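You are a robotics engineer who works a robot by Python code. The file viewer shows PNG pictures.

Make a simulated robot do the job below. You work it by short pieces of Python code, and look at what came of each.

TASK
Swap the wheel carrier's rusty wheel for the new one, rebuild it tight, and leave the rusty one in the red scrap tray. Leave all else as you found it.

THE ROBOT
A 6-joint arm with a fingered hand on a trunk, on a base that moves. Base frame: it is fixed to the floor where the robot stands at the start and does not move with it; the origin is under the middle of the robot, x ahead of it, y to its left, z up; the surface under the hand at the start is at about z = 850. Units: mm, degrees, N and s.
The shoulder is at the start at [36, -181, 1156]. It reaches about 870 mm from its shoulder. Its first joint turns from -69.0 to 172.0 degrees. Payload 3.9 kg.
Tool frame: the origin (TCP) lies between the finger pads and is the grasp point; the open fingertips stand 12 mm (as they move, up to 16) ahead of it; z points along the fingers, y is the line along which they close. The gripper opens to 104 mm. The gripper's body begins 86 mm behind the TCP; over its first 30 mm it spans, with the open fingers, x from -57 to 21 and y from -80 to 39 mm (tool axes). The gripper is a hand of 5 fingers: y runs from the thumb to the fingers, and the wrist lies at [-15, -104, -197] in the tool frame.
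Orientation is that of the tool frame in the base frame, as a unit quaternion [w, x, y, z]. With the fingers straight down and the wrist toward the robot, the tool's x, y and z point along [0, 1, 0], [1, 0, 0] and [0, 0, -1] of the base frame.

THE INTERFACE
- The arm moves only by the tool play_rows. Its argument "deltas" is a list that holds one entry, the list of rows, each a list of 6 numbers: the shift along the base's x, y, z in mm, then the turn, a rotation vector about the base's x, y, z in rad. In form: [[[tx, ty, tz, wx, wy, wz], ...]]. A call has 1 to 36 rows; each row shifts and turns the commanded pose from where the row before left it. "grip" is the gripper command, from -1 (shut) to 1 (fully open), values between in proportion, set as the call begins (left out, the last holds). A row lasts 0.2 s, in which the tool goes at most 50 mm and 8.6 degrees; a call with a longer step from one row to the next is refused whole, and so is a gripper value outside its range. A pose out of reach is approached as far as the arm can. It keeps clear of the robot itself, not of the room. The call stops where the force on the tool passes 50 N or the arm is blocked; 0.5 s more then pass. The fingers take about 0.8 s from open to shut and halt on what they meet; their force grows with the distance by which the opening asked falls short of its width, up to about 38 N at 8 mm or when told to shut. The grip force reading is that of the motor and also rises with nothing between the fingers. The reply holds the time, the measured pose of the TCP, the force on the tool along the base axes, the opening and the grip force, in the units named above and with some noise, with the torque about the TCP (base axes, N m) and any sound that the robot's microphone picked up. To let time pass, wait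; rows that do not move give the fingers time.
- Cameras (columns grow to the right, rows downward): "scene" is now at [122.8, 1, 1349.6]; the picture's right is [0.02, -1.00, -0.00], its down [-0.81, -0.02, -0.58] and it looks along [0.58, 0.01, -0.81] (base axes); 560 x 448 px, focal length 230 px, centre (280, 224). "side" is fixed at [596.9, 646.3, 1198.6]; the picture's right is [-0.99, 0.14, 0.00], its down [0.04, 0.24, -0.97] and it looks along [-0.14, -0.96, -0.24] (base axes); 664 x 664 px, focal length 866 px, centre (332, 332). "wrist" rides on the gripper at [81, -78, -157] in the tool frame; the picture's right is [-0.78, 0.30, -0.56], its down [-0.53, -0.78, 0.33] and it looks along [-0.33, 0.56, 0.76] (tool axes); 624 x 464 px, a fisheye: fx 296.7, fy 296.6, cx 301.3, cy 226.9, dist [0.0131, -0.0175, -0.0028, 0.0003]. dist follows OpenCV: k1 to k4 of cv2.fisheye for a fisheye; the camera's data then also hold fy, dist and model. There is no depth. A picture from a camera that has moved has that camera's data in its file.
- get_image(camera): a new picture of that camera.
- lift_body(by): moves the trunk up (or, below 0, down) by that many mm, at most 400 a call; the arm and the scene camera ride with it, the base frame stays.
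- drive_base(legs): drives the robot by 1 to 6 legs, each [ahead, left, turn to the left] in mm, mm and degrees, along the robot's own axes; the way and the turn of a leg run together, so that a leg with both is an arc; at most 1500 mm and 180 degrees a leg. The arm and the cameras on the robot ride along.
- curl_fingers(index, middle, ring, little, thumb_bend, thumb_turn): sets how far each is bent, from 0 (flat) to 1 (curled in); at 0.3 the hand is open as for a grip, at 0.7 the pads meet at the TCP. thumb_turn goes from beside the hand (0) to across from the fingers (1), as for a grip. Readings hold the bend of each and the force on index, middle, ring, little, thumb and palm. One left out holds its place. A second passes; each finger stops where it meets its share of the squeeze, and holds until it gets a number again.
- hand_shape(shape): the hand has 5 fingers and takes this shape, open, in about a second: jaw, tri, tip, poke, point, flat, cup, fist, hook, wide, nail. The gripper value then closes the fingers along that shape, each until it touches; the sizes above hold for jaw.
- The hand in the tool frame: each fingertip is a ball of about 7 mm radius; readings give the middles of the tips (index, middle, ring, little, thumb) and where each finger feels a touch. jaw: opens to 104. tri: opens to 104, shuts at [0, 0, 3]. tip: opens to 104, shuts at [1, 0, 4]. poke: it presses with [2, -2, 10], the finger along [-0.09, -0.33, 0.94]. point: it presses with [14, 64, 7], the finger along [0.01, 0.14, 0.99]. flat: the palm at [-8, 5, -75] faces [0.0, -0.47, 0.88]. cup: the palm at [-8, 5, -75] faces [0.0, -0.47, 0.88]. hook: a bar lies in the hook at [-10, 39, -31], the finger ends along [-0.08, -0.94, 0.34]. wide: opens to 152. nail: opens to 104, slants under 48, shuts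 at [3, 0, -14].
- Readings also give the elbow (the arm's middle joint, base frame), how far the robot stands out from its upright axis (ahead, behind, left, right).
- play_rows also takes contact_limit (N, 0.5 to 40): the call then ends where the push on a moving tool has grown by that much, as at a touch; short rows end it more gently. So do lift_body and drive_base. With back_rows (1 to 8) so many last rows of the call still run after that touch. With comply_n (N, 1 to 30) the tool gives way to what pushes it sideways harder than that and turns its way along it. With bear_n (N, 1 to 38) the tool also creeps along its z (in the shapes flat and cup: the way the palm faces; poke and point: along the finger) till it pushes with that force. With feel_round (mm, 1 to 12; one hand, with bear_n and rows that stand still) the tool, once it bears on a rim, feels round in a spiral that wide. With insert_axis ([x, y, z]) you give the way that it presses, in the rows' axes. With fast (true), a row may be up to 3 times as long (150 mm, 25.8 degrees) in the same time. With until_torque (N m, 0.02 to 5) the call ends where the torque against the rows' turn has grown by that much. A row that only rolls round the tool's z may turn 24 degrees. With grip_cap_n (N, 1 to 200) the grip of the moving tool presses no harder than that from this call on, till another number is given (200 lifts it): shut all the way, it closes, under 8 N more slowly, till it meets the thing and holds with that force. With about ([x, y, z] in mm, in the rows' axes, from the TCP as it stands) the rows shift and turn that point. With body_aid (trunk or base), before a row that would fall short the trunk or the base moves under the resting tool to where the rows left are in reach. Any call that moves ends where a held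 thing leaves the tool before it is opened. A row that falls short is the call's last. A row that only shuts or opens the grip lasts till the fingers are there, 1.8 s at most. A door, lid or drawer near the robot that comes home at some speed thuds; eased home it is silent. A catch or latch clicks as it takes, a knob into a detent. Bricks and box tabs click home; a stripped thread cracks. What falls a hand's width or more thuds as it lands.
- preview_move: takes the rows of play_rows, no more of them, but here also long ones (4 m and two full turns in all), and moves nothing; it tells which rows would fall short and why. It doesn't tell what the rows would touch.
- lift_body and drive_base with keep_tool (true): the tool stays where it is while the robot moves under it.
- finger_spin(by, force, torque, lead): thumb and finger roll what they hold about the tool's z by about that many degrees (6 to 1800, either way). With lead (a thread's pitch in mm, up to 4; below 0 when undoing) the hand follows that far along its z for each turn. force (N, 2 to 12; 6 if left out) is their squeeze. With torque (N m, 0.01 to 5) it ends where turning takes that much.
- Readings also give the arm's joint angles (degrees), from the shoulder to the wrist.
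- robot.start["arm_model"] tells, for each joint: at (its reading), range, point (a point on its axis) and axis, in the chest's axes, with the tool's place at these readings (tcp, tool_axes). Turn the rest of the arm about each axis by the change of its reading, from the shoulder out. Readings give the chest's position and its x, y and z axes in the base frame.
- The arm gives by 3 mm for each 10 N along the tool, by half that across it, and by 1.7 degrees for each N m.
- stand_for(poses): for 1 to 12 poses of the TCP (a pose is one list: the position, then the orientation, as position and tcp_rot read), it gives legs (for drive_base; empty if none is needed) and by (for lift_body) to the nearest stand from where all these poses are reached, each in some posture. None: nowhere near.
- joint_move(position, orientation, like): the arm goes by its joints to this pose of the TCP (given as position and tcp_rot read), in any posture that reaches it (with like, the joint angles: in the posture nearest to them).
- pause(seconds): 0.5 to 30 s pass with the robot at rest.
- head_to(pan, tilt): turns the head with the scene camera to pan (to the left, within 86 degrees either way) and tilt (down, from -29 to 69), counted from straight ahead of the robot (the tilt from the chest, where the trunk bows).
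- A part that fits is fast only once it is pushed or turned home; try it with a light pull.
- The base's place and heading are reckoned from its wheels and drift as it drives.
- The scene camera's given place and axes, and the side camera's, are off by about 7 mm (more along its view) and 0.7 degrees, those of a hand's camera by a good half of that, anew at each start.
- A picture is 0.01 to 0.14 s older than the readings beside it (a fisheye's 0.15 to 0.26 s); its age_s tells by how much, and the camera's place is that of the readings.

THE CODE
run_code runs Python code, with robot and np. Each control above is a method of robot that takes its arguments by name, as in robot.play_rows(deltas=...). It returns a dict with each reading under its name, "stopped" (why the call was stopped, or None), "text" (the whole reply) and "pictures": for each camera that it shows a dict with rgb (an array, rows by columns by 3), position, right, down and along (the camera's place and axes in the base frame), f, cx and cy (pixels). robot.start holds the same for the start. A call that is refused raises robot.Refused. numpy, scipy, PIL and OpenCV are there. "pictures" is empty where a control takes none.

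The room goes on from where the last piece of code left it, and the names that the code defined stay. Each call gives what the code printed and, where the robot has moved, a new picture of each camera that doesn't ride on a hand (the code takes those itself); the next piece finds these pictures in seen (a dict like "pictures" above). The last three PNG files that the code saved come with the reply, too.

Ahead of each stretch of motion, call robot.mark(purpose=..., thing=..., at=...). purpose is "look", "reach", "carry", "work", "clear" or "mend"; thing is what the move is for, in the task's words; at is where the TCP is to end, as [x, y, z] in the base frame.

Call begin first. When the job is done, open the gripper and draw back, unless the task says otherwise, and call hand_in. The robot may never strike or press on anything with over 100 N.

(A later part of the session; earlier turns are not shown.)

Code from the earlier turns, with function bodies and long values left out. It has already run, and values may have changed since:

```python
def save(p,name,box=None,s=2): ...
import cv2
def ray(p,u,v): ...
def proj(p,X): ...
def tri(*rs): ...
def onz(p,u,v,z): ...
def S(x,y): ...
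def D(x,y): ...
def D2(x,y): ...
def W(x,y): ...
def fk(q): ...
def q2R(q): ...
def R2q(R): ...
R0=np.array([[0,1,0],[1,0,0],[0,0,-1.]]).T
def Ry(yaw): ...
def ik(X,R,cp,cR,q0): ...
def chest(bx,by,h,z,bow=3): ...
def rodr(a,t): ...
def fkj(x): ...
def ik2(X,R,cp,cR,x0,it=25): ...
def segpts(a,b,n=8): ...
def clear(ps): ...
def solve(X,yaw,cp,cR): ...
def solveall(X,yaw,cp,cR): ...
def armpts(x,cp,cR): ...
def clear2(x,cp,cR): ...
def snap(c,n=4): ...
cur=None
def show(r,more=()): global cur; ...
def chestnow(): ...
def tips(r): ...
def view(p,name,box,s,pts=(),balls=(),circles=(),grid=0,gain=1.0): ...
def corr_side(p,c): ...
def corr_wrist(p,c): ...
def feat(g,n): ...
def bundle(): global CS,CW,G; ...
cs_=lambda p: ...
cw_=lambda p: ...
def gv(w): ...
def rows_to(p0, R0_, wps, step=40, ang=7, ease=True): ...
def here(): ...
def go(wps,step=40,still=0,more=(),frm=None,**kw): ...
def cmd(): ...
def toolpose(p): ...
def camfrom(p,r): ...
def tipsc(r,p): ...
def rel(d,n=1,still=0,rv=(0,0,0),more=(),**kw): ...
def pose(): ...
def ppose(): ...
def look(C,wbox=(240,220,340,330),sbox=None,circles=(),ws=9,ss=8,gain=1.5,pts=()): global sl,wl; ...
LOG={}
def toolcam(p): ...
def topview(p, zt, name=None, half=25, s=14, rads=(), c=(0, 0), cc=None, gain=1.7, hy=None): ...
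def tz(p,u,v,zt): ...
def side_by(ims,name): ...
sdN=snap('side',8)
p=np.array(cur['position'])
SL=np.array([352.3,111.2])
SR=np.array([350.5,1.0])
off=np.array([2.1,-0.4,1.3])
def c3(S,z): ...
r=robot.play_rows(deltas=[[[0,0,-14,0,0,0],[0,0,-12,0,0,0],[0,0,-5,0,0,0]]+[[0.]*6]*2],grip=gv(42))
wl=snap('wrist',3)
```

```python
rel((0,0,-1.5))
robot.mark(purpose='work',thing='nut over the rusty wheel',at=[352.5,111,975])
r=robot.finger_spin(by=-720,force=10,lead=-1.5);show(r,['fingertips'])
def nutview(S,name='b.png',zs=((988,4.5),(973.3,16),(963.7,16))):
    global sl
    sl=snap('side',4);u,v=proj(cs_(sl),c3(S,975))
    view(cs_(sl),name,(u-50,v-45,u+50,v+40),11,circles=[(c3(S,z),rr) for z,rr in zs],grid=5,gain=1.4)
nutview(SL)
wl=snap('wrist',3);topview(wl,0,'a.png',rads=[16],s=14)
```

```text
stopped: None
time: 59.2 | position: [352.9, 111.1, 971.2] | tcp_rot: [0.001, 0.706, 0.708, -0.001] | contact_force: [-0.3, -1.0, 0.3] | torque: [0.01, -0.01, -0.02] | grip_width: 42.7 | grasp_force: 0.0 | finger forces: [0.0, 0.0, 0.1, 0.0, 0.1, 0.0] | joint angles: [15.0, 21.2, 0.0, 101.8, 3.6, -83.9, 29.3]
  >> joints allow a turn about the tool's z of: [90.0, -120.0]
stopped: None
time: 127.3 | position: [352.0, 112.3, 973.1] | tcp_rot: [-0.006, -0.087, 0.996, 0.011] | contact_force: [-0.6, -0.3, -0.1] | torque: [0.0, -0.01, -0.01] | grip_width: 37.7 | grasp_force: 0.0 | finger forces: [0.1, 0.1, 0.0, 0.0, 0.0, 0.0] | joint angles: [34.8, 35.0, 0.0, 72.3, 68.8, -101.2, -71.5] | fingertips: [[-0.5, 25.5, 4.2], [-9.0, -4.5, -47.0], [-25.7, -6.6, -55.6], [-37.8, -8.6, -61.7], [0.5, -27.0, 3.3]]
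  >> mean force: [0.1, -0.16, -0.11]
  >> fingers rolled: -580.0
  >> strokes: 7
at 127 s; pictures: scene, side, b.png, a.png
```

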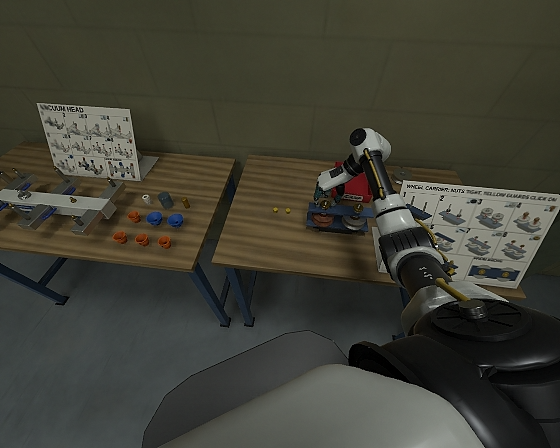

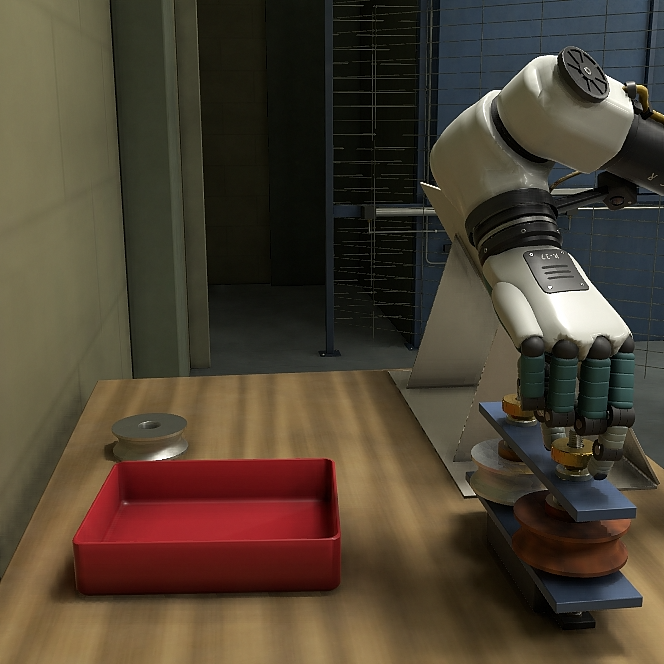

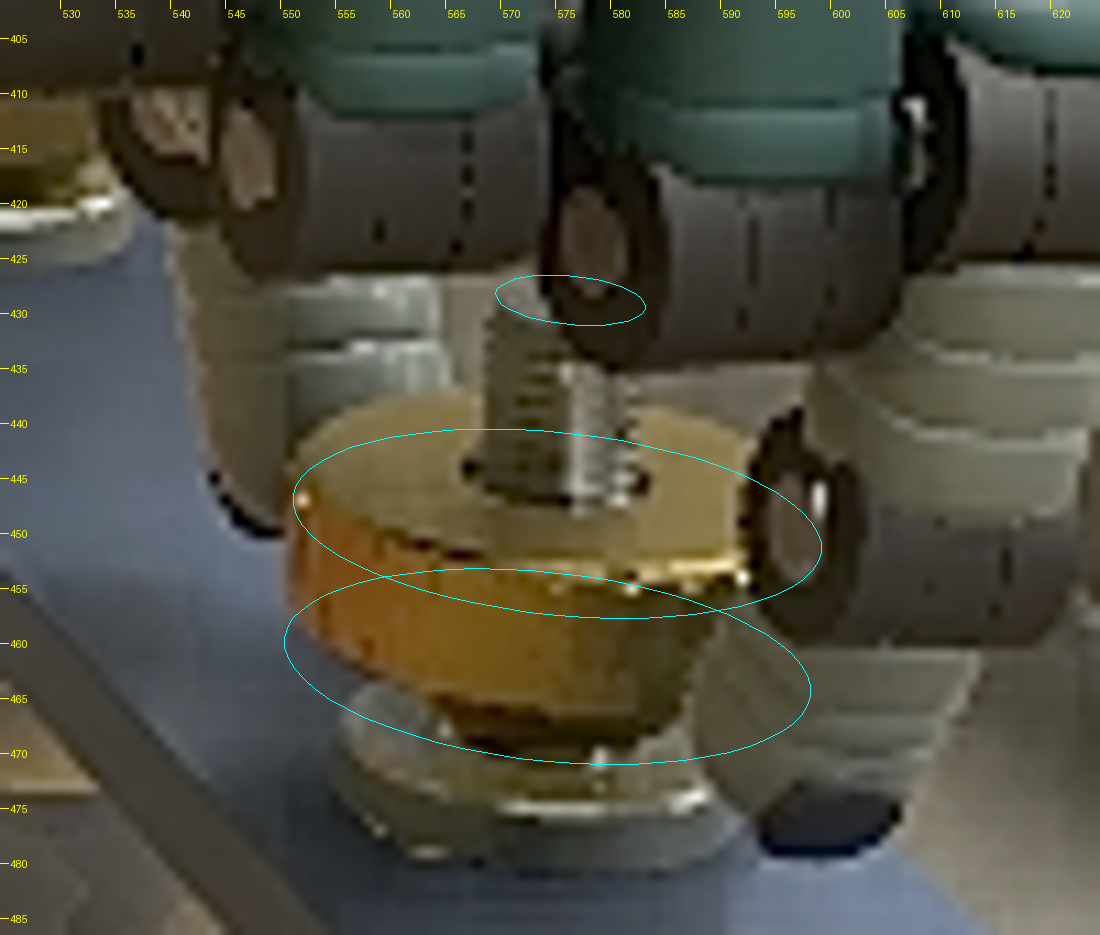

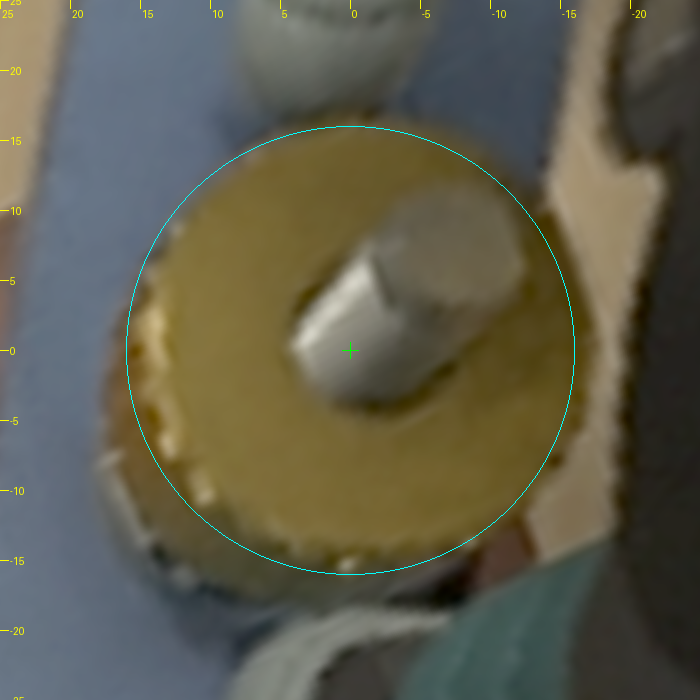

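```python
print(r['text'])
BP=np.array([[179+(z-854)*.578,y,z] for z in np.linspace(854,1116,30) for y in np.linspace(-80,-450,38)])
cp,cR=chestnow()
HB=np.array([[x,y,z] for x in np.linspace(-57,21,5) for y in np.linspace(-80,39,7) for z in (-86,-116)]+[[x,y,z] for x in np.linspace(-58,24,5) for y in (-68,0,65) for z in (-60,-30)])
def handclear(X,R):
    P_=HB@R.T+X;d1=np.linalg.norm(P_[:,None]-BP[None],axis=2).min()
    W_=np.array([[-15,-55,-135],[-15,-80,-165],[-15,-104,-197]])@R.T+X;d2=np.linalg.norm(W_[:,None]-BP[None],axis=2).min()-42
    return round(d1),round(d2)
for S in (SL,SR):
    x=np.array([15,21,102,4,-84,29.]) if S is SL else np.array([0,50,107,26,-73,43.])
    for seq in (range(0,121,20),range(0,-141,-20)):
        xx=x.copy()
        for yw in seq:
            X=np.array([S[0],S[1],975]);xx,e,ps=ik2(X,Ry(yw),cp,cR,xx,40);print(S,yw,xx.round(),round(e),'arm',round(clear2(xx,cp,cR)),'hand',handclear(X,Ry(yw)))
view(sl,'a.png',(380,150,664,520),3)
```

```text
time: 127.3
position: [352.0, 112.3, 973.1]
tcp_rot: [-0.006, -0.087, 0.996, 0.011]
contact_force: [-0.6, -0.3, -0.1]
mean force: [0.1, -0.16, -0.11]
torque: [0.0, -0.01, -0.01]
grip_width: 37.7
grasp_force: 0.0
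shape: tip
bend: [0.55, 0.93, 0.95, 0.97, 0.55, 1.0]
finger forces: [0.1, 0.1, 0.0, 0.0, 0.0, 0.0]
fingertips: [[-0.5, 25.5, 4.2], [-9.0, -4.5, -47.0], [-25.7, -6.6, -55.6], [-37.8, -8.6, -61.7], [0.5, -27.0, 3.3]]
joint angles: [34.8, 35.0, 0.0, 72.3, 68.8, -101.2, -71.5]
elbow: [72.1, -22.0, 1129.1]
trunk travel left (down, up): [-438.0, 19.0]
robot x, y, heading: [-269.6, 215.2, 28.3]
stands out: [565.0, 316.0, 284.0, 544.0]
chest position: [-291.9, 196.8, 1335.3]
chest axes: [[0.88, 0.475, -0.0026], [-0.475, 0.88, 0.0035], [0.0039, -0.0019, 1.0]]
head pan, tilt: [-22.0, 50.0]
fingers rolled: -580.0
strokes: 7
[352.3 111.2] 0 [ 15.  21. 102.   3. -84.  29.] 0 arm 128 hand (133, 136)
[352.3 111.2] 20 [ 13.  29. 103.  22. -79.  14.] 0 arm 103 hand (110, 117)
[352.3 111.2] 40 [ 14.  36. 101.  41. -76.  -4.] 0 arm 80 hand (97, 92)
[352.3 111.2] 60 [ 18.  39.  95.  57. -79. -27.] 0 arm 55 hand (102, 68)
[352.3 111.2] 80 [ 25.  38.  85.  66. -88. -50.] 0 arm 49 hand (114, 62)
[352.3 111.2] 100 [  35.   34.   73.   67. -101.  -72.] 0 arm 65 hand (112, 78)
[352.3 111.2] 120 [  45.   30.   58.   60. -113.  -94.] 0 arm 95 hand (122, 108)
[352.3 111.2] 0 [ 15.  21. 102.   3. -84.  29.] 0 arm 128 hand (133, 136)
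[352.3 111.2] -20 [ 19.  14.  97. -13. -90.  44.] 0 arm 153 hand (133, 156)
[352.3 111.2] -40 [ 24.   9.  89. -25. -96.  59.] 0 arm 175 hand (125, 174)
[352.3 111.2] -60 [  30.    7.   79.  -32. -103.   76.] 0 arm 192 hand (115, 190)
[352.3 111.2] -80 [  36.    6.   68.  -34. -111.   94.] 0 arm 204 hand (119, 201)
[352.3 111.2] -100 [  44.    6.   56.  -30. -115.  113.] 16 arm 211 hand (135, 207)
[352.3 111.2] -120 [  52.    8.   42.  -21. -115.  134.] 38 arm 213 hand (132, 207)
[352.3 111.2] -140 [  61.   10.   25.  -10. -115.  156.] 31 arm 205 hand (134, 202)
[350.5   1. ] 0 [ -0.  48. 106.  25. -72.  42.] 0 arm 28 hand (23, 29)
[350.5   1. ] 20 [ -4.  57. 105.  43. -59.  24.] 0 arm 5 hand (4, 10)
[350.5   1. ] 40 [ -3.  62. 100.  64. -55.  -4.] 0 arm -19 hand (3, -7)
[350.5   1. ] 60 [  6.  60.  91.  80. -65. -34.] 0 arm -38 hand (10, -17)
[350.5   1. ] 80 [ 18.  54.  80.  83. -83. -59.] 0 arm -28 hand (6, -10)
[350.5   1. ] 100 [  31.   47.   66.   78. -101.  -81.] 0 arm -4 hand (24, 12)
[350.5   1. ] 120 [  45.   40.   50.   64. -115. -105.] 0 arm 20 hand (44, 31)
[350.5   1. ] 0 [ -0.  48. 106.  25. -72.  42.] 0 arm 28 hand (23, 29)
[350.5   1. ] -20 [  6.  37. 103.   8. -85.  53.] 0 arm 50 hand (30, 48)
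[350.5   1. ] -40 [ 14.  29.  97.  -6. -96.  64.] 0 arm 69 hand (27, 66)
[350.5   1. ] -60 [  21.   23.   89.  -15. -104.   76.] 0 arm 84 hand (20, 80)
[350.5   1. ] -80 [  28.   20.   78.  -20. -112.   91.] 0 arm 94 hand (19, 91)
[350.5   1. ] -100 [  35.   19.   67.  -20. -115.  107.] 18 arm 101 hand (27, 97)
[350.5   1. ] -120 [  43.   19.   54.  -16. -115.  126.] 45 arm 106 hand (37, 99)
[350.5   1. ] -140 [  52.   21.   40.   -7. -115.  146.] 54 arm 104 hand (35, 96)
at 127 s; pictures: a.png
```

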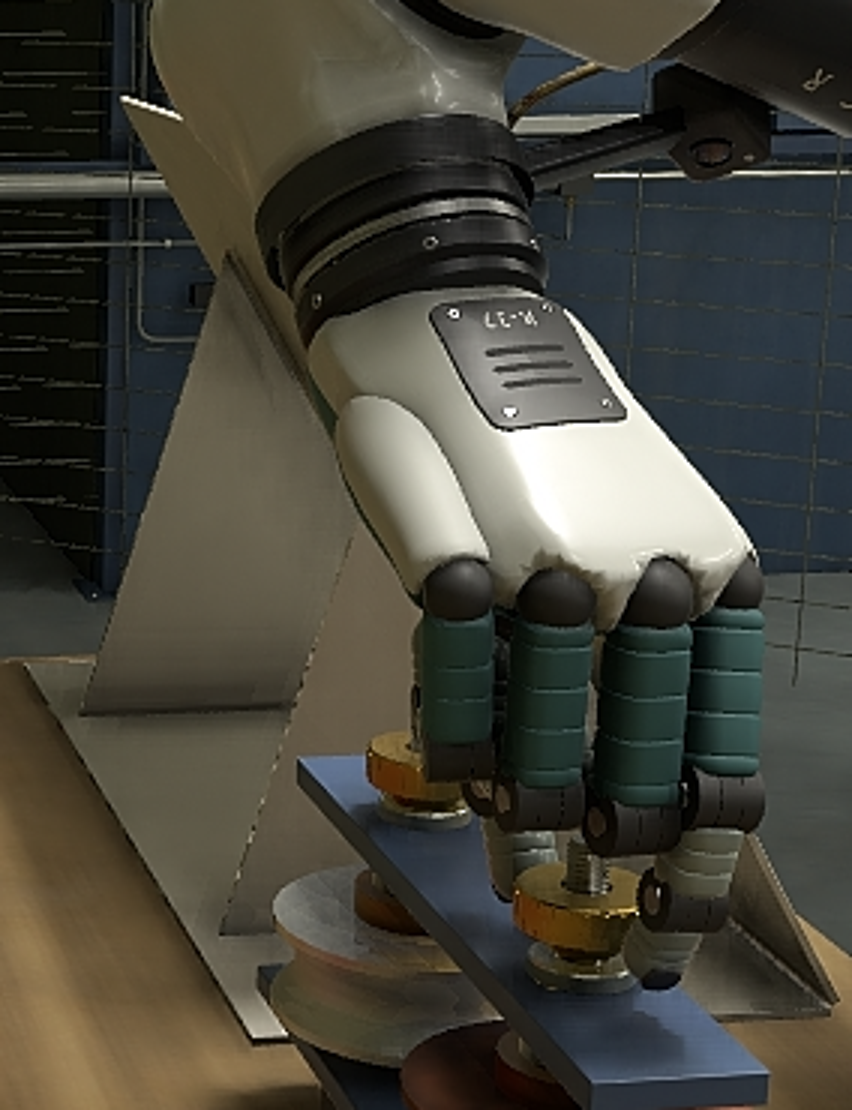

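```python
robot.mark(purpose='work',thing='nut over the rusty wheel',at=[337,111,975])
p0,Rr=here()
rows,_,_=rows_to(p0,Rr,[((352.6,111.1,975),R0)],ang=8.4)
r=robot.play_rows(deltas=[rows+[[0.]*6]*2],grip=gv(62));show(r,['fingertips'])
wl=snap('wrist',3);topview(wl,r['position'][2]-975.7,'a.png',rads=[16],s=10,half=45)
nutview(SL,zs=((988,4.5),(975.7,16),(966.1,16)))
```

```text
stopped: None
time: 130.3 | position: [353.4, 110.0, 976.8] | tcp_rot: [-0.001, 0.707, 0.707, 0.002] | contact_force: [0.8, 0.1, -0.4] | torque: [0.01, 0.0, 0.03] | grip_width: 61.7 | grasp_force: 0.0 | finger forces: [0.0, 0.0, 0.0, 0.0, 0.0, 0.1] | joint angles: [15.2, 21.3, 0.0, 102.5, 3.6, -84.7, 29.8] | fingertips: [[0.7, 37.7, 4.2], [-9.0, -4.5, -47.0], [-25.7, -6.6, -55.6], [-37.8, -8.6, -61.7], [-0.4, -38.6, 3.6]]
  >> mean force: [-0.21, -0.16, 0.5]
  >> joints allow a turn about the tool's z of: [90.0, -120.0]
at 130 s; pictures: scene, side, a.png, b.png
```

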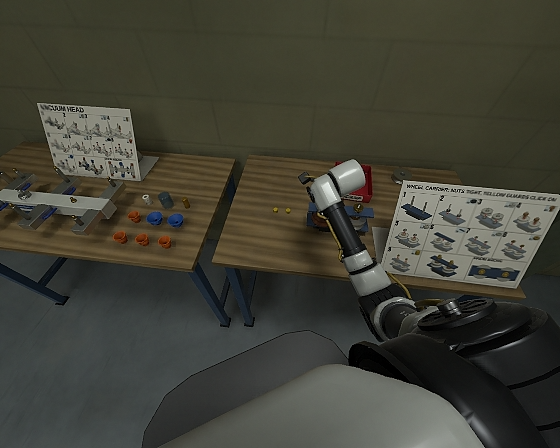

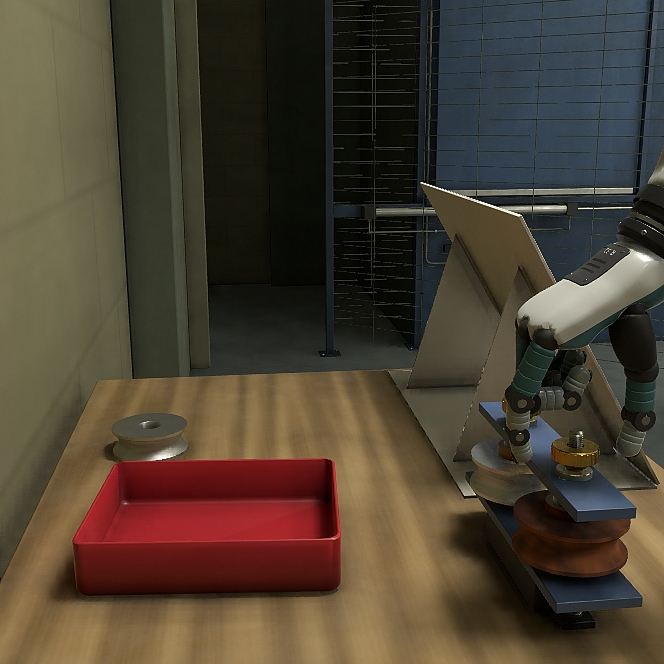

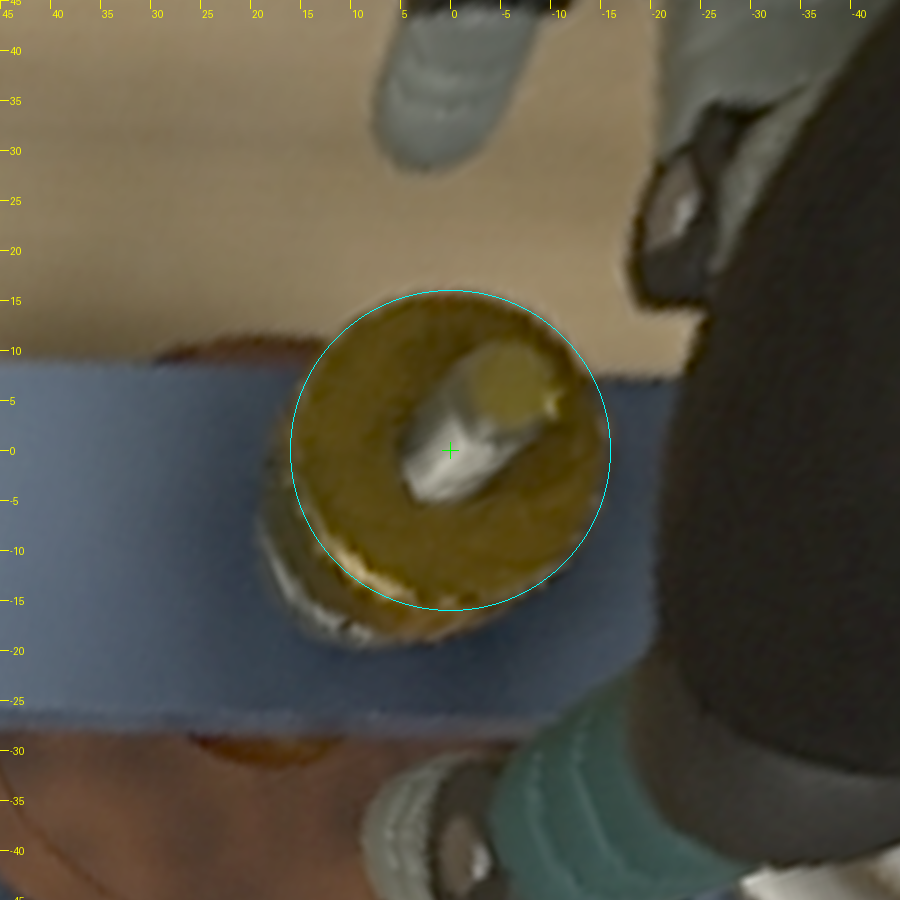

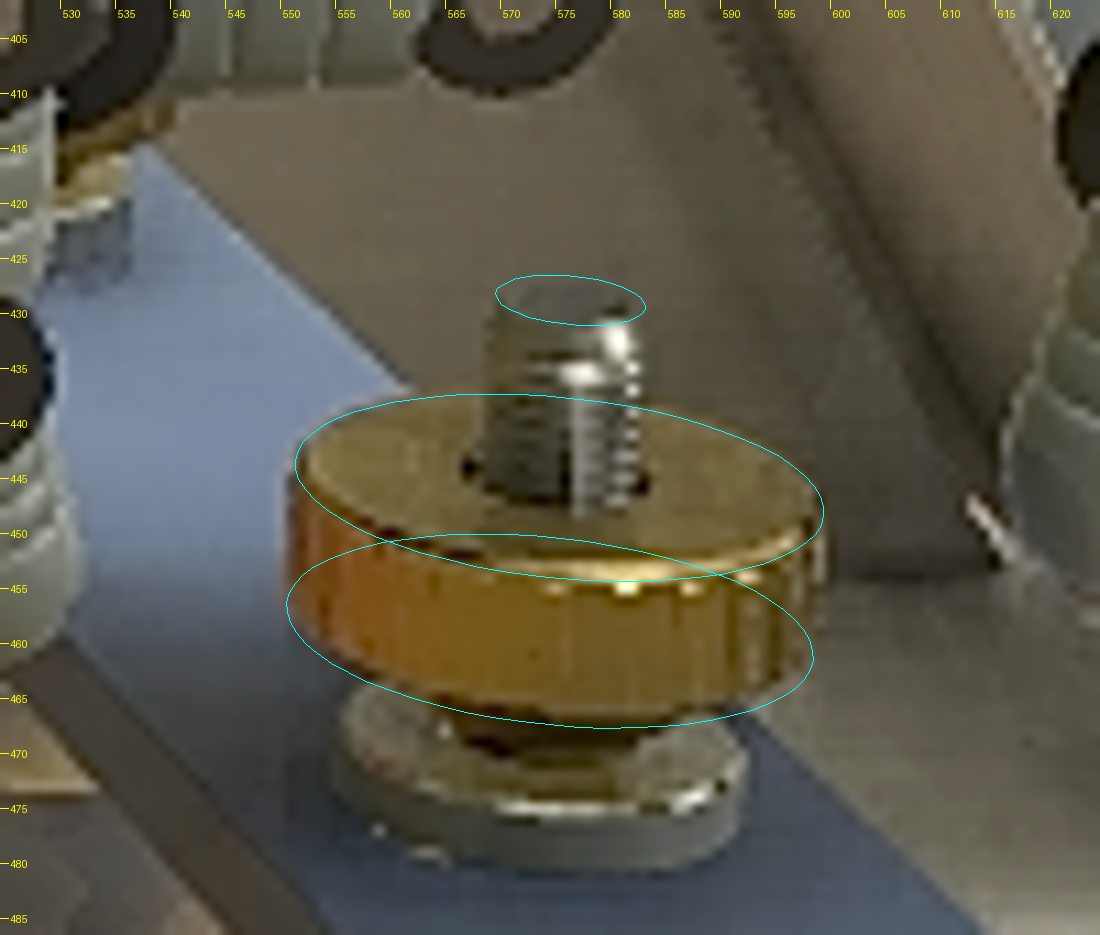

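```python
r=robot.play_rows(deltas=[[[-8,0.3,-1.5,0,0,0],[-6,0,0,0,0,0],[-3.5,0,0,0,0,0]]+[[0.]*6]*2]);show(r,['fingertips'])
nutview(SL,zs=((988,4.5),(975.7,16),(966.1,16)))
```

```text
stopped: None
time: 131.3 | position: [334.3, 111.7, 975.5] | tcp_rot: [-0.001, 0.707, 0.707, 0.002] | contact_force: [1.7, -0.2, 0.3] | torque: [0.0, 0.01, 0.0] | grip_width: 62.0 | grasp_force: 0.0 | finger forces: [0.3, 0.0, 0.0, 0.1, 0.1, 0.0] | joint angles: [12.3, 21.3, 0.0, 106.4, 3.2, -85.8, 30.7] | fingertips: [[0.7, 37.7, 4.2], [-9.0, -4.5, -47.0], [-25.7, -6.6, -55.6], [-37.8, -8.6, -61.7], [-0.4, -38.6, 3.6]]
  >> mean force: [0.02, -0.24, -0.33]
  >> touch: [[0.2, 32.1, 3.9], -, -, -, -]
  >> joints allow a turn about the tool's z of: [80.0, -120.0]
at 131 s; pictures: scene, side, b.png
```

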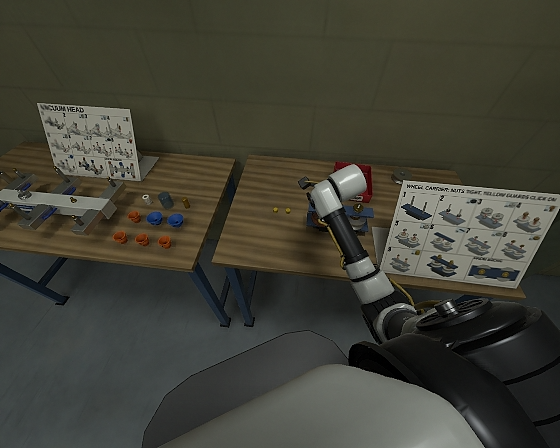

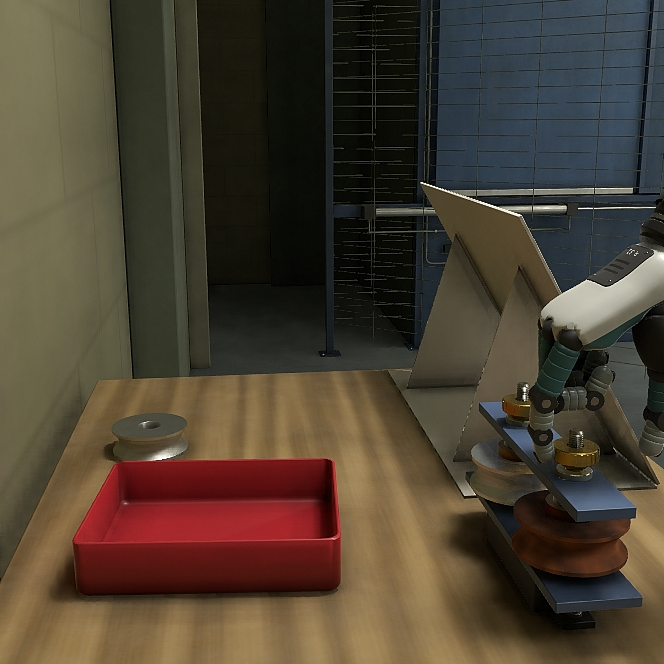

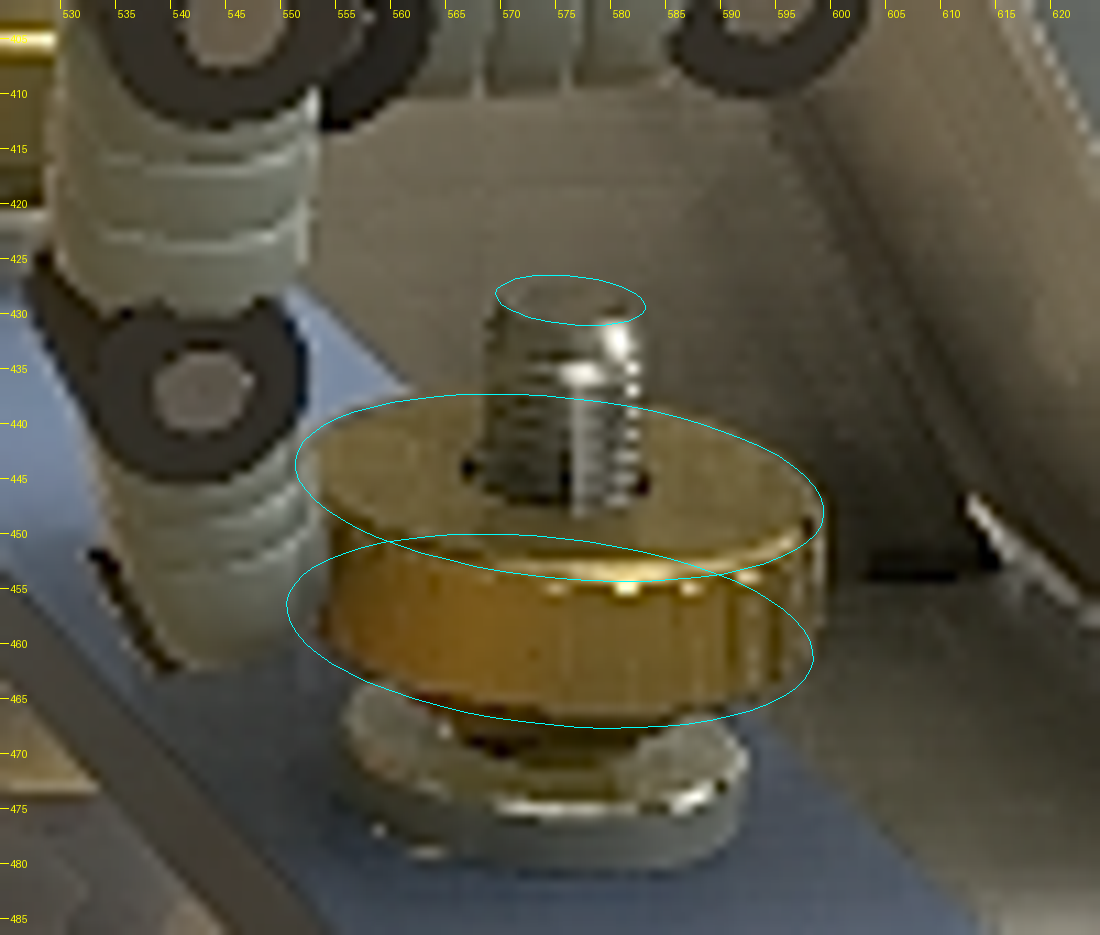

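```python
def orbit(ph0,ph1,rho0,rho1,dz,stepdeg=20,shift=(0,0),ramp=3,**kw):
    n=int(round(abs(ph1-ph0)/stepdeg));k=np.arange(n+1)
    ph=np.radians(ph0+(ph1-ph0)*k/n);w=np.minimum(1,k/ramp);rho=rho0+(rho1-rho0)*w
    P_=np.c_[rho*np.cos(ph)+shift[0]*w,rho*np.sin(ph)+shift[1]*w,dz*k/n]
    rows=[list(map(float,np.r_[d,0,0,0])) for d in np.diff(P_,axis=0)]
    return robot.play_rows(deltas=[rows],**kw)
r=orbit(0,100,19.8,18,-0.5);show(r,['fingertips'])
r=orbit(100,180,18,18,0.3);show(r,['fingertips'])
nutview(SL,zs=((988,4.5),(975.7,16),(966.1,16)))
```

```text
stopped: None
time: 132.8 | position: [313.5, 130.3, 975.0] | tcp_rot: [-0.001, 0.706, 0.708, 0.003] | contact_force: [2.1, 2.9, 0.0] | torque: [0.0, -0.03, 0.11] | grip_width: 61.2 | grasp_force: 0.0 | finger forces: [2.9, 0.0, 0.0, 0.0, 0.0, 0.0] | joint angles: [10.8, 16.4, 0.0, 109.8, -1.3, -87.6, 29.6] | fingertips: [[0.9, 36.9, 4.0], [-9.0, -4.5, -47.0], [-25.7, -6.6, -55.6], [-37.8, -8.6, -61.7], [-0.4, -38.6, 3.6]]
  >> touch: [[-3.9, 37.4, 4.3], -, -, -, -]
  >> joints allow a turn about the tool's z of: [80.0, -120.0]
stopped: None
time: 134.2 | position: [294.6, 112.8, 975.5] | tcp_rot: [-0.002, 0.705, 0.709, 0.001] | contact_force: [-4.8, 1.9, 1.8] | torque: [0.02, 0.0, 0.06] | grip_width: 56.5 | grasp_force: 0.0 | finger forces: [4.8, 0.0, 0.1, 0.0, 0.0, 0.1] | joint angles: [6.4, 20.3, 0.0, 114.6, 1.7, -88.4, 32.3] | fingertips: [[-0.2, 34.1, 3.6], [-9.0, -4.5, -47.0], [-25.7, -6.6, -55.6], [-37.8, -8.6, -61.7], [-0.4, -38.6, 3.6]]
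  >> touch: [[-1.0, 42.5, -0.8], -, -, -, -]
  >> joints allow a turn about the tool's z of: [70.0, -120.0]
at 134 s; pictures: scene, side, b.png
```

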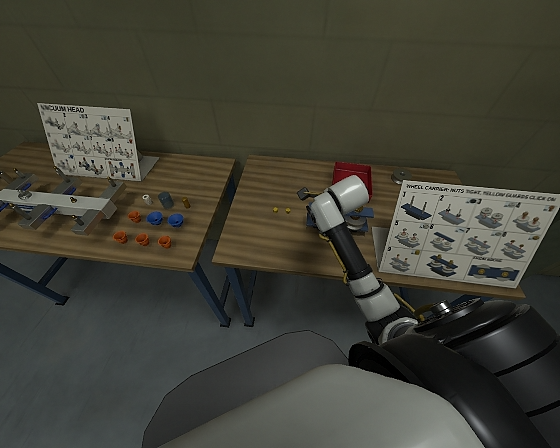

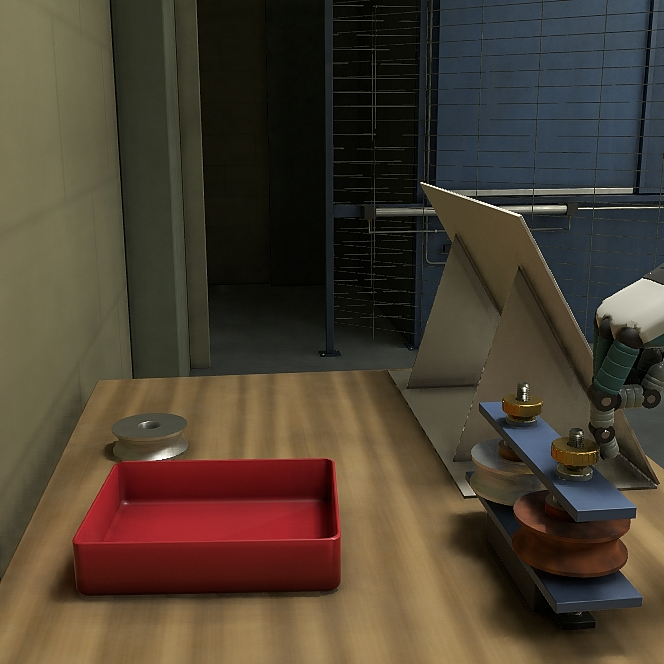

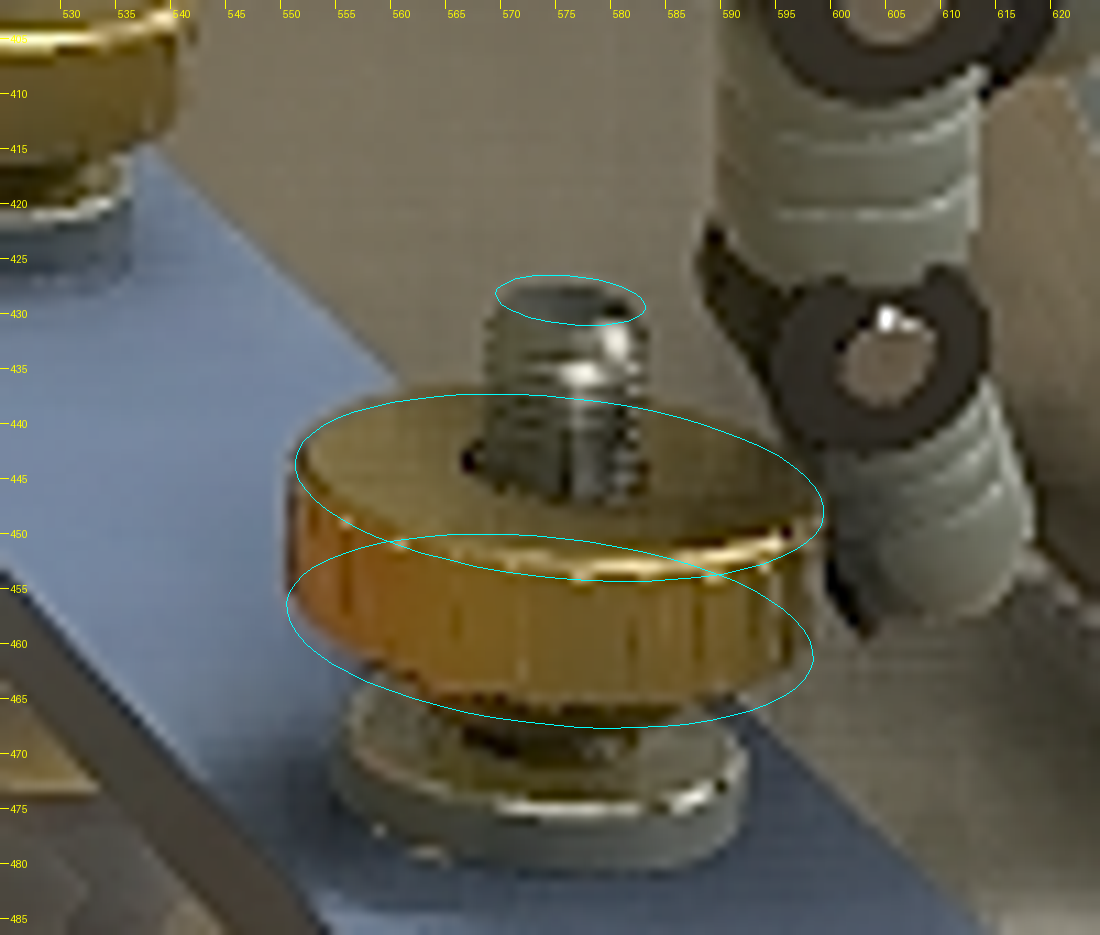

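```python
r=orbit(180,720,18,16.3,2.2,shift=(-1.2,0));show(r,['fingertips'])
def nutz(S,p,z0,ref=None,refz=973.3,span=6):
    # template match of the nut's front knurl against the reference picture
    ref=ref or sdN
    u,v=proj(cs_(ref),c3(S,refz-4.8)+[5,13,0]);u=int(round(u));v=int(round(v))
    f=lambda a:(a[...,0].astype(np.float32)-a[...,2])
    hw=10 if S[1]>50 else 8;hh=13 if S[1]>50 else 11
    Tm=f(ref['rgb'][v-hh:v+hh,u-hw:u+hw]);best=[]
    for z in np.arange(z0-span,z0+span,.1):
        d=proj(cs_(ref),c3(S,z-4.8)+[5,13,0])-proj(cs_(ref),c3(S,refz-4.8)+[5,13,0])
        I=cv2.getRectSubPix(f(p['rgb']),(2*hw,2*hh),(u-.5+d[0],v-.5+d[1]))
        a=Tm.mean(1);b=I.mean(1)
        best.append((np.corrcoef(a,b)[0,1],z))
    c,z=max(best);return round(float(z),1),round(float(c),2)
sl=snap('side',4);z,c=nutz(SL,sl,978);print(z,c)
nutview(SL,zs=((988,4.5),(z,16),(z-9.6,16)))
```

```text
stopped: None
time: 140.2 | position: [330.5, 110.4, 977.0] | tcp_rot: [0.0, 0.708, 0.706, 0.002] | contact_force: [4.4, -1.1, -1.8] | torque: [-0.04, 0.0, -0.06] | grip_width: 64.3 | grasp_force: 0.1 | finger forces: [4.2, 0.0, 0.0, 0.1, 0.0, 0.1] | joint angles: [11.7, 21.2, 0.0, 107.8, 2.9, -86.6, 31.1] | fingertips: [[-0.7, 41.8, 3.9], [-9.0, -4.5, -47.0], [-25.7, -6.6, -55.6], [-37.8, -8.6, -61.7], [-0.4, -38.6, 3.6]]
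  >> touch: [[1.7, 37.6, 4.0], -, -, -, -]
  >> joints allow a turn about the tool's z of: [80.0, -120.0]
976.4 0.9
at 140 s; pictures: scene, side, b.png
```

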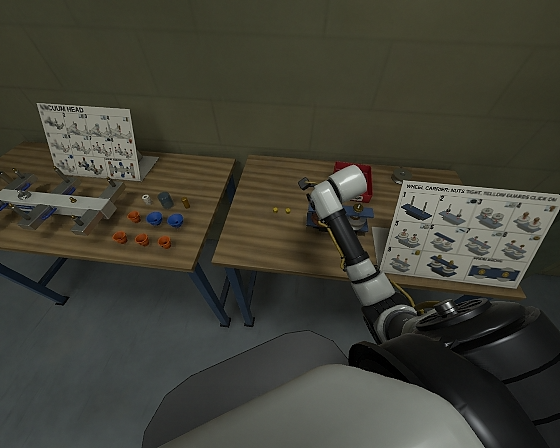

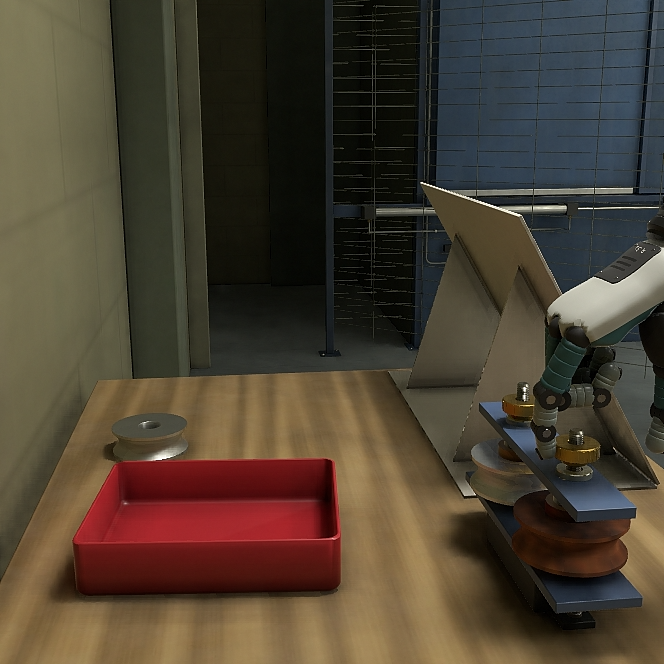

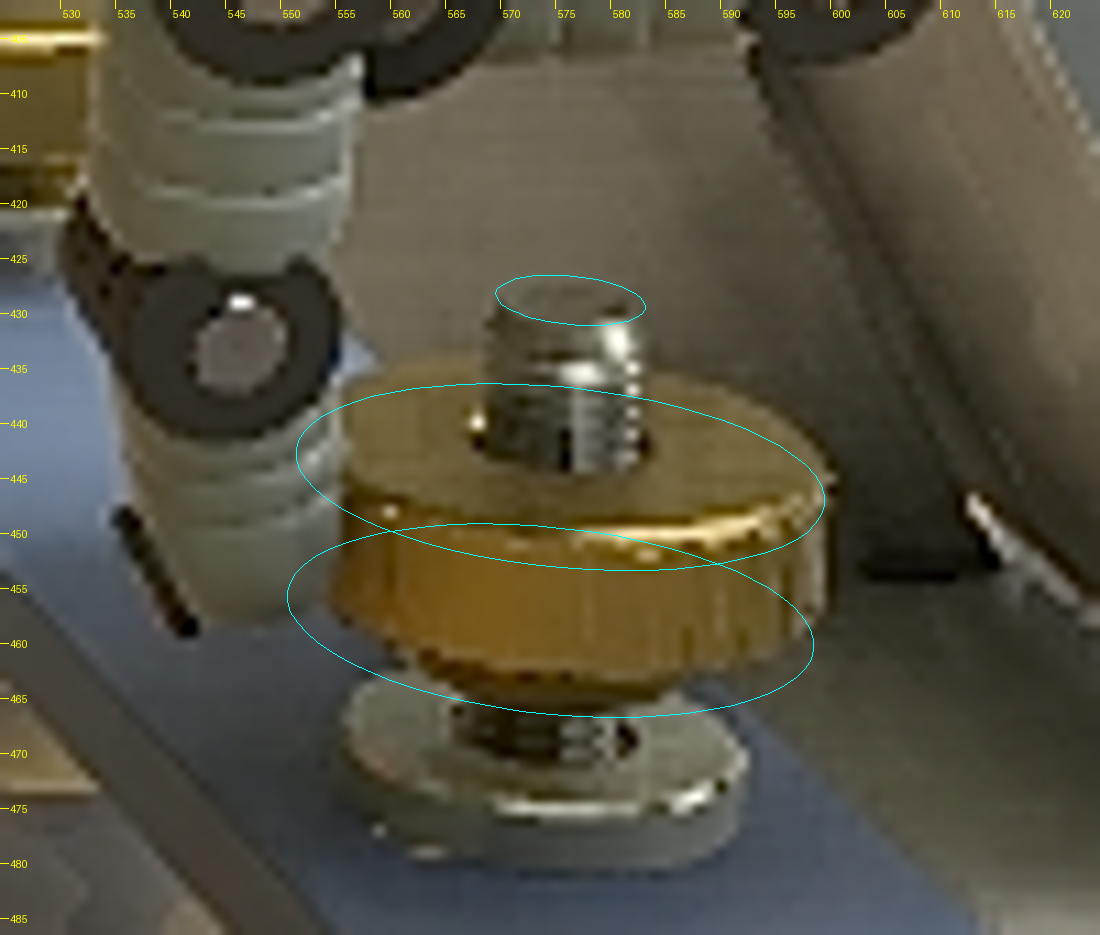

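```python
def rimv(S,p,z0,span=3.5):
    X=lambda z:c3(S,z)+[2.5,15.3,0]
    u,v=proj(cs_(p),X(z0));u=int(round(u));v0=int(round(v-span*1.4));v1=int(round(v+span*1.4))+1
    a=p['rgb'][v0:v1,u-3:u+4].astype(float);prof=a[...,1].mean(1);k=int(np.clip(prof.argmax(),1,len(prof)-2))
    den=prof[k-1]-2*prof[k]+prof[k+1];vv=v0+k+(.5*(prof[k-1]-prof[k+1])/den if den<0 else 0)
    return z0+(v-vv)/(v-proj(cs_(p),X(z0+1))[1])
RIM={'L':rimv(SL,sdN,973.3)-973.3,'R':rimv(SR,sdN,973.3)-973.3};print(RIM)
def nutz(S,z0,span=3.5):
    global sl
    sl=snap('side',3);return rimv(S,sl,z0,span)-RIM['L' if S[1]>50 else 'R']
z=nutz(SL,978.3);print(z)
rho=16.3
for i in range(2):
    dz=(z+4.4-1.2)-cur['position'][2]
    r=orbit(0,1080,rho,17,dz,stepdeg=30);rho=17;show(r)
    z=nutz(SL,z+4.4);print('nut top',z)
nutview(SL,zs=((988,4.5),(z,16),(z-9.6,16)))
```

```text
{'L': np.float64(0.32219822757974725), 'R': np.float64(0.09927415133950035)}
978.2305929074041
stopped: None
time: 147.9 | position: [330.6, 111.7, 981.4] | tcp_rot: [-0.001, 0.707, 0.707, 0.001] | contact_force: [2.4, 0.2, -0.7] | torque: [-0.01, -0.04, -0.01] | grip_width: 64.7 | grasp_force: 0.0 | finger forces: [1.8, 0.0, 0.1, 0.0, 0.0, 0.0] | joint angles: [12.3, 21.2, 0.0, 107.7, 3.2, -87.1, 30.8]
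  >> touch: [[0.2, 35.0, 4.3], -, -, -, -]
  >> joints allow a turn about the tool's z of: [80.0, -120.0]
nut top 979.4499082792847
stopped: None
time: 155.7 | position: [330.2, 111.7, 981.2] | tcp_rot: [-0.001, 0.707, 0.707, 0.002] | contact_force: [2.9, -0.1, 0.4] | torque: [-0.01, -0.03, -0.02] | grip_width: 66.2 | grasp_force: 0.1 | finger forces: [2.9, 0.0, 0.0, 0.0, 0.0, 0.0] | joint angles: [12.1, 21.2, 0.0, 107.9, 3.1, -87.1, 30.8]
  >> touch: [[-0.3, 36.5, 4.0], -, -, -, -]
  >> joints allow a turn about the tool's z of: [80.0, -120.0]
nut top 980.4565248237477
at 156 s; pictures: scene, side, b.png
```

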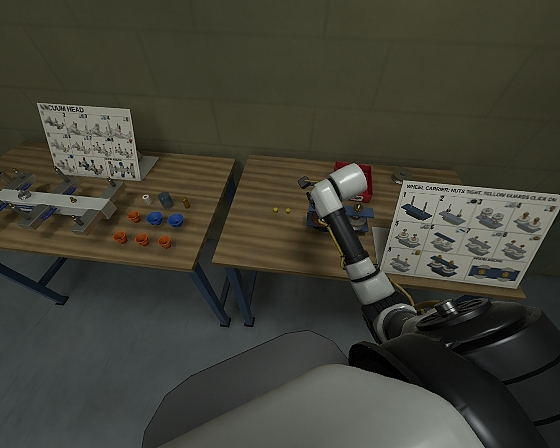

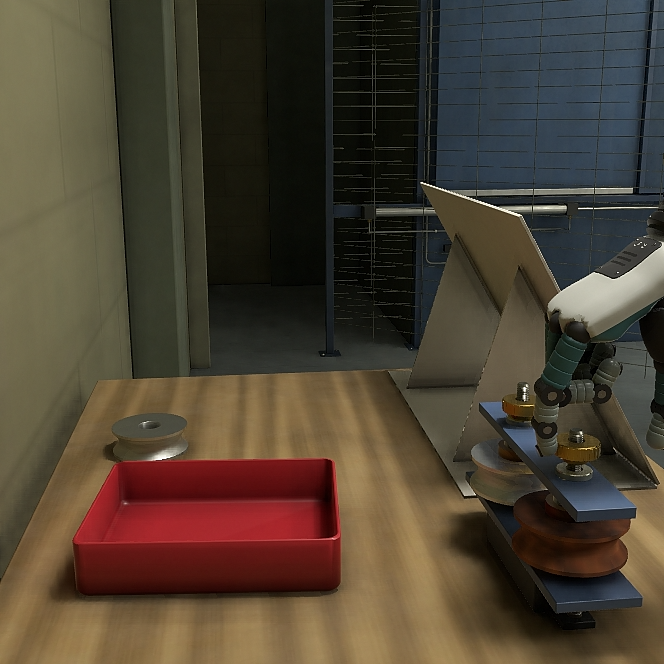

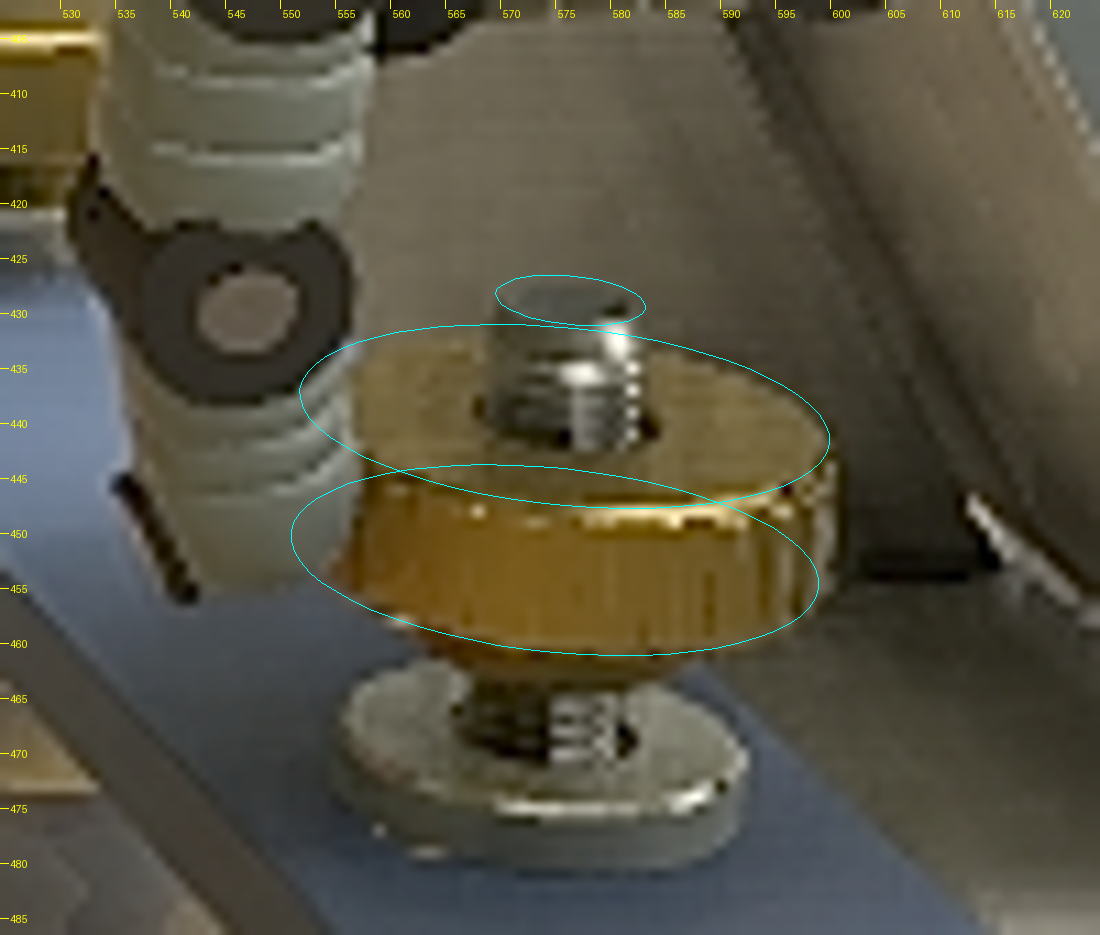

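```python
dz=(z+3.0-2.0)-cur['position'][2]
r=orbit(0,720,rho,14,dz,stepdeg=20);rho=14;show(r,['fingertips'])
z=nutz(SL,z+2.5);print('nut top',z)
nutview(SL,zs=((988,4.5),(z,16),(z-9.6,16)))
```

```text
stopped: None
time: 163.4 | position: [330.3, 113.2, 981.6] | tcp_rot: [-0.001, 0.707, 0.707, 0.002] | contact_force: [5.2, 0.8, 0.0] | torque: [0.01, -0.03, 0.01] | grip_width: 65.1 | grasp_force: 0.0 | finger forces: [5.4, 0.0, 0.0, 0.0, 0.0, 0.1] | joint angles: [12.0, 20.9, 0.0, 108.3, 2.9, -87.1, 30.9] | fingertips: [[0.4, 41.8, 3.7], [-9.0, -4.5, -47.0], [-25.7, -6.6, -55.6], [-37.8, -8.6, -61.7], [-0.4, -38.6, 3.6]]
  >> touch: [[-0.2, 36.4, 3.5], -, -, -, -]
  >> joints allow a turn about the tool's z of: [80.0, -120.0]
nut top 980.4972475122099
at 163 s; pictures: scene, side, b.png
```

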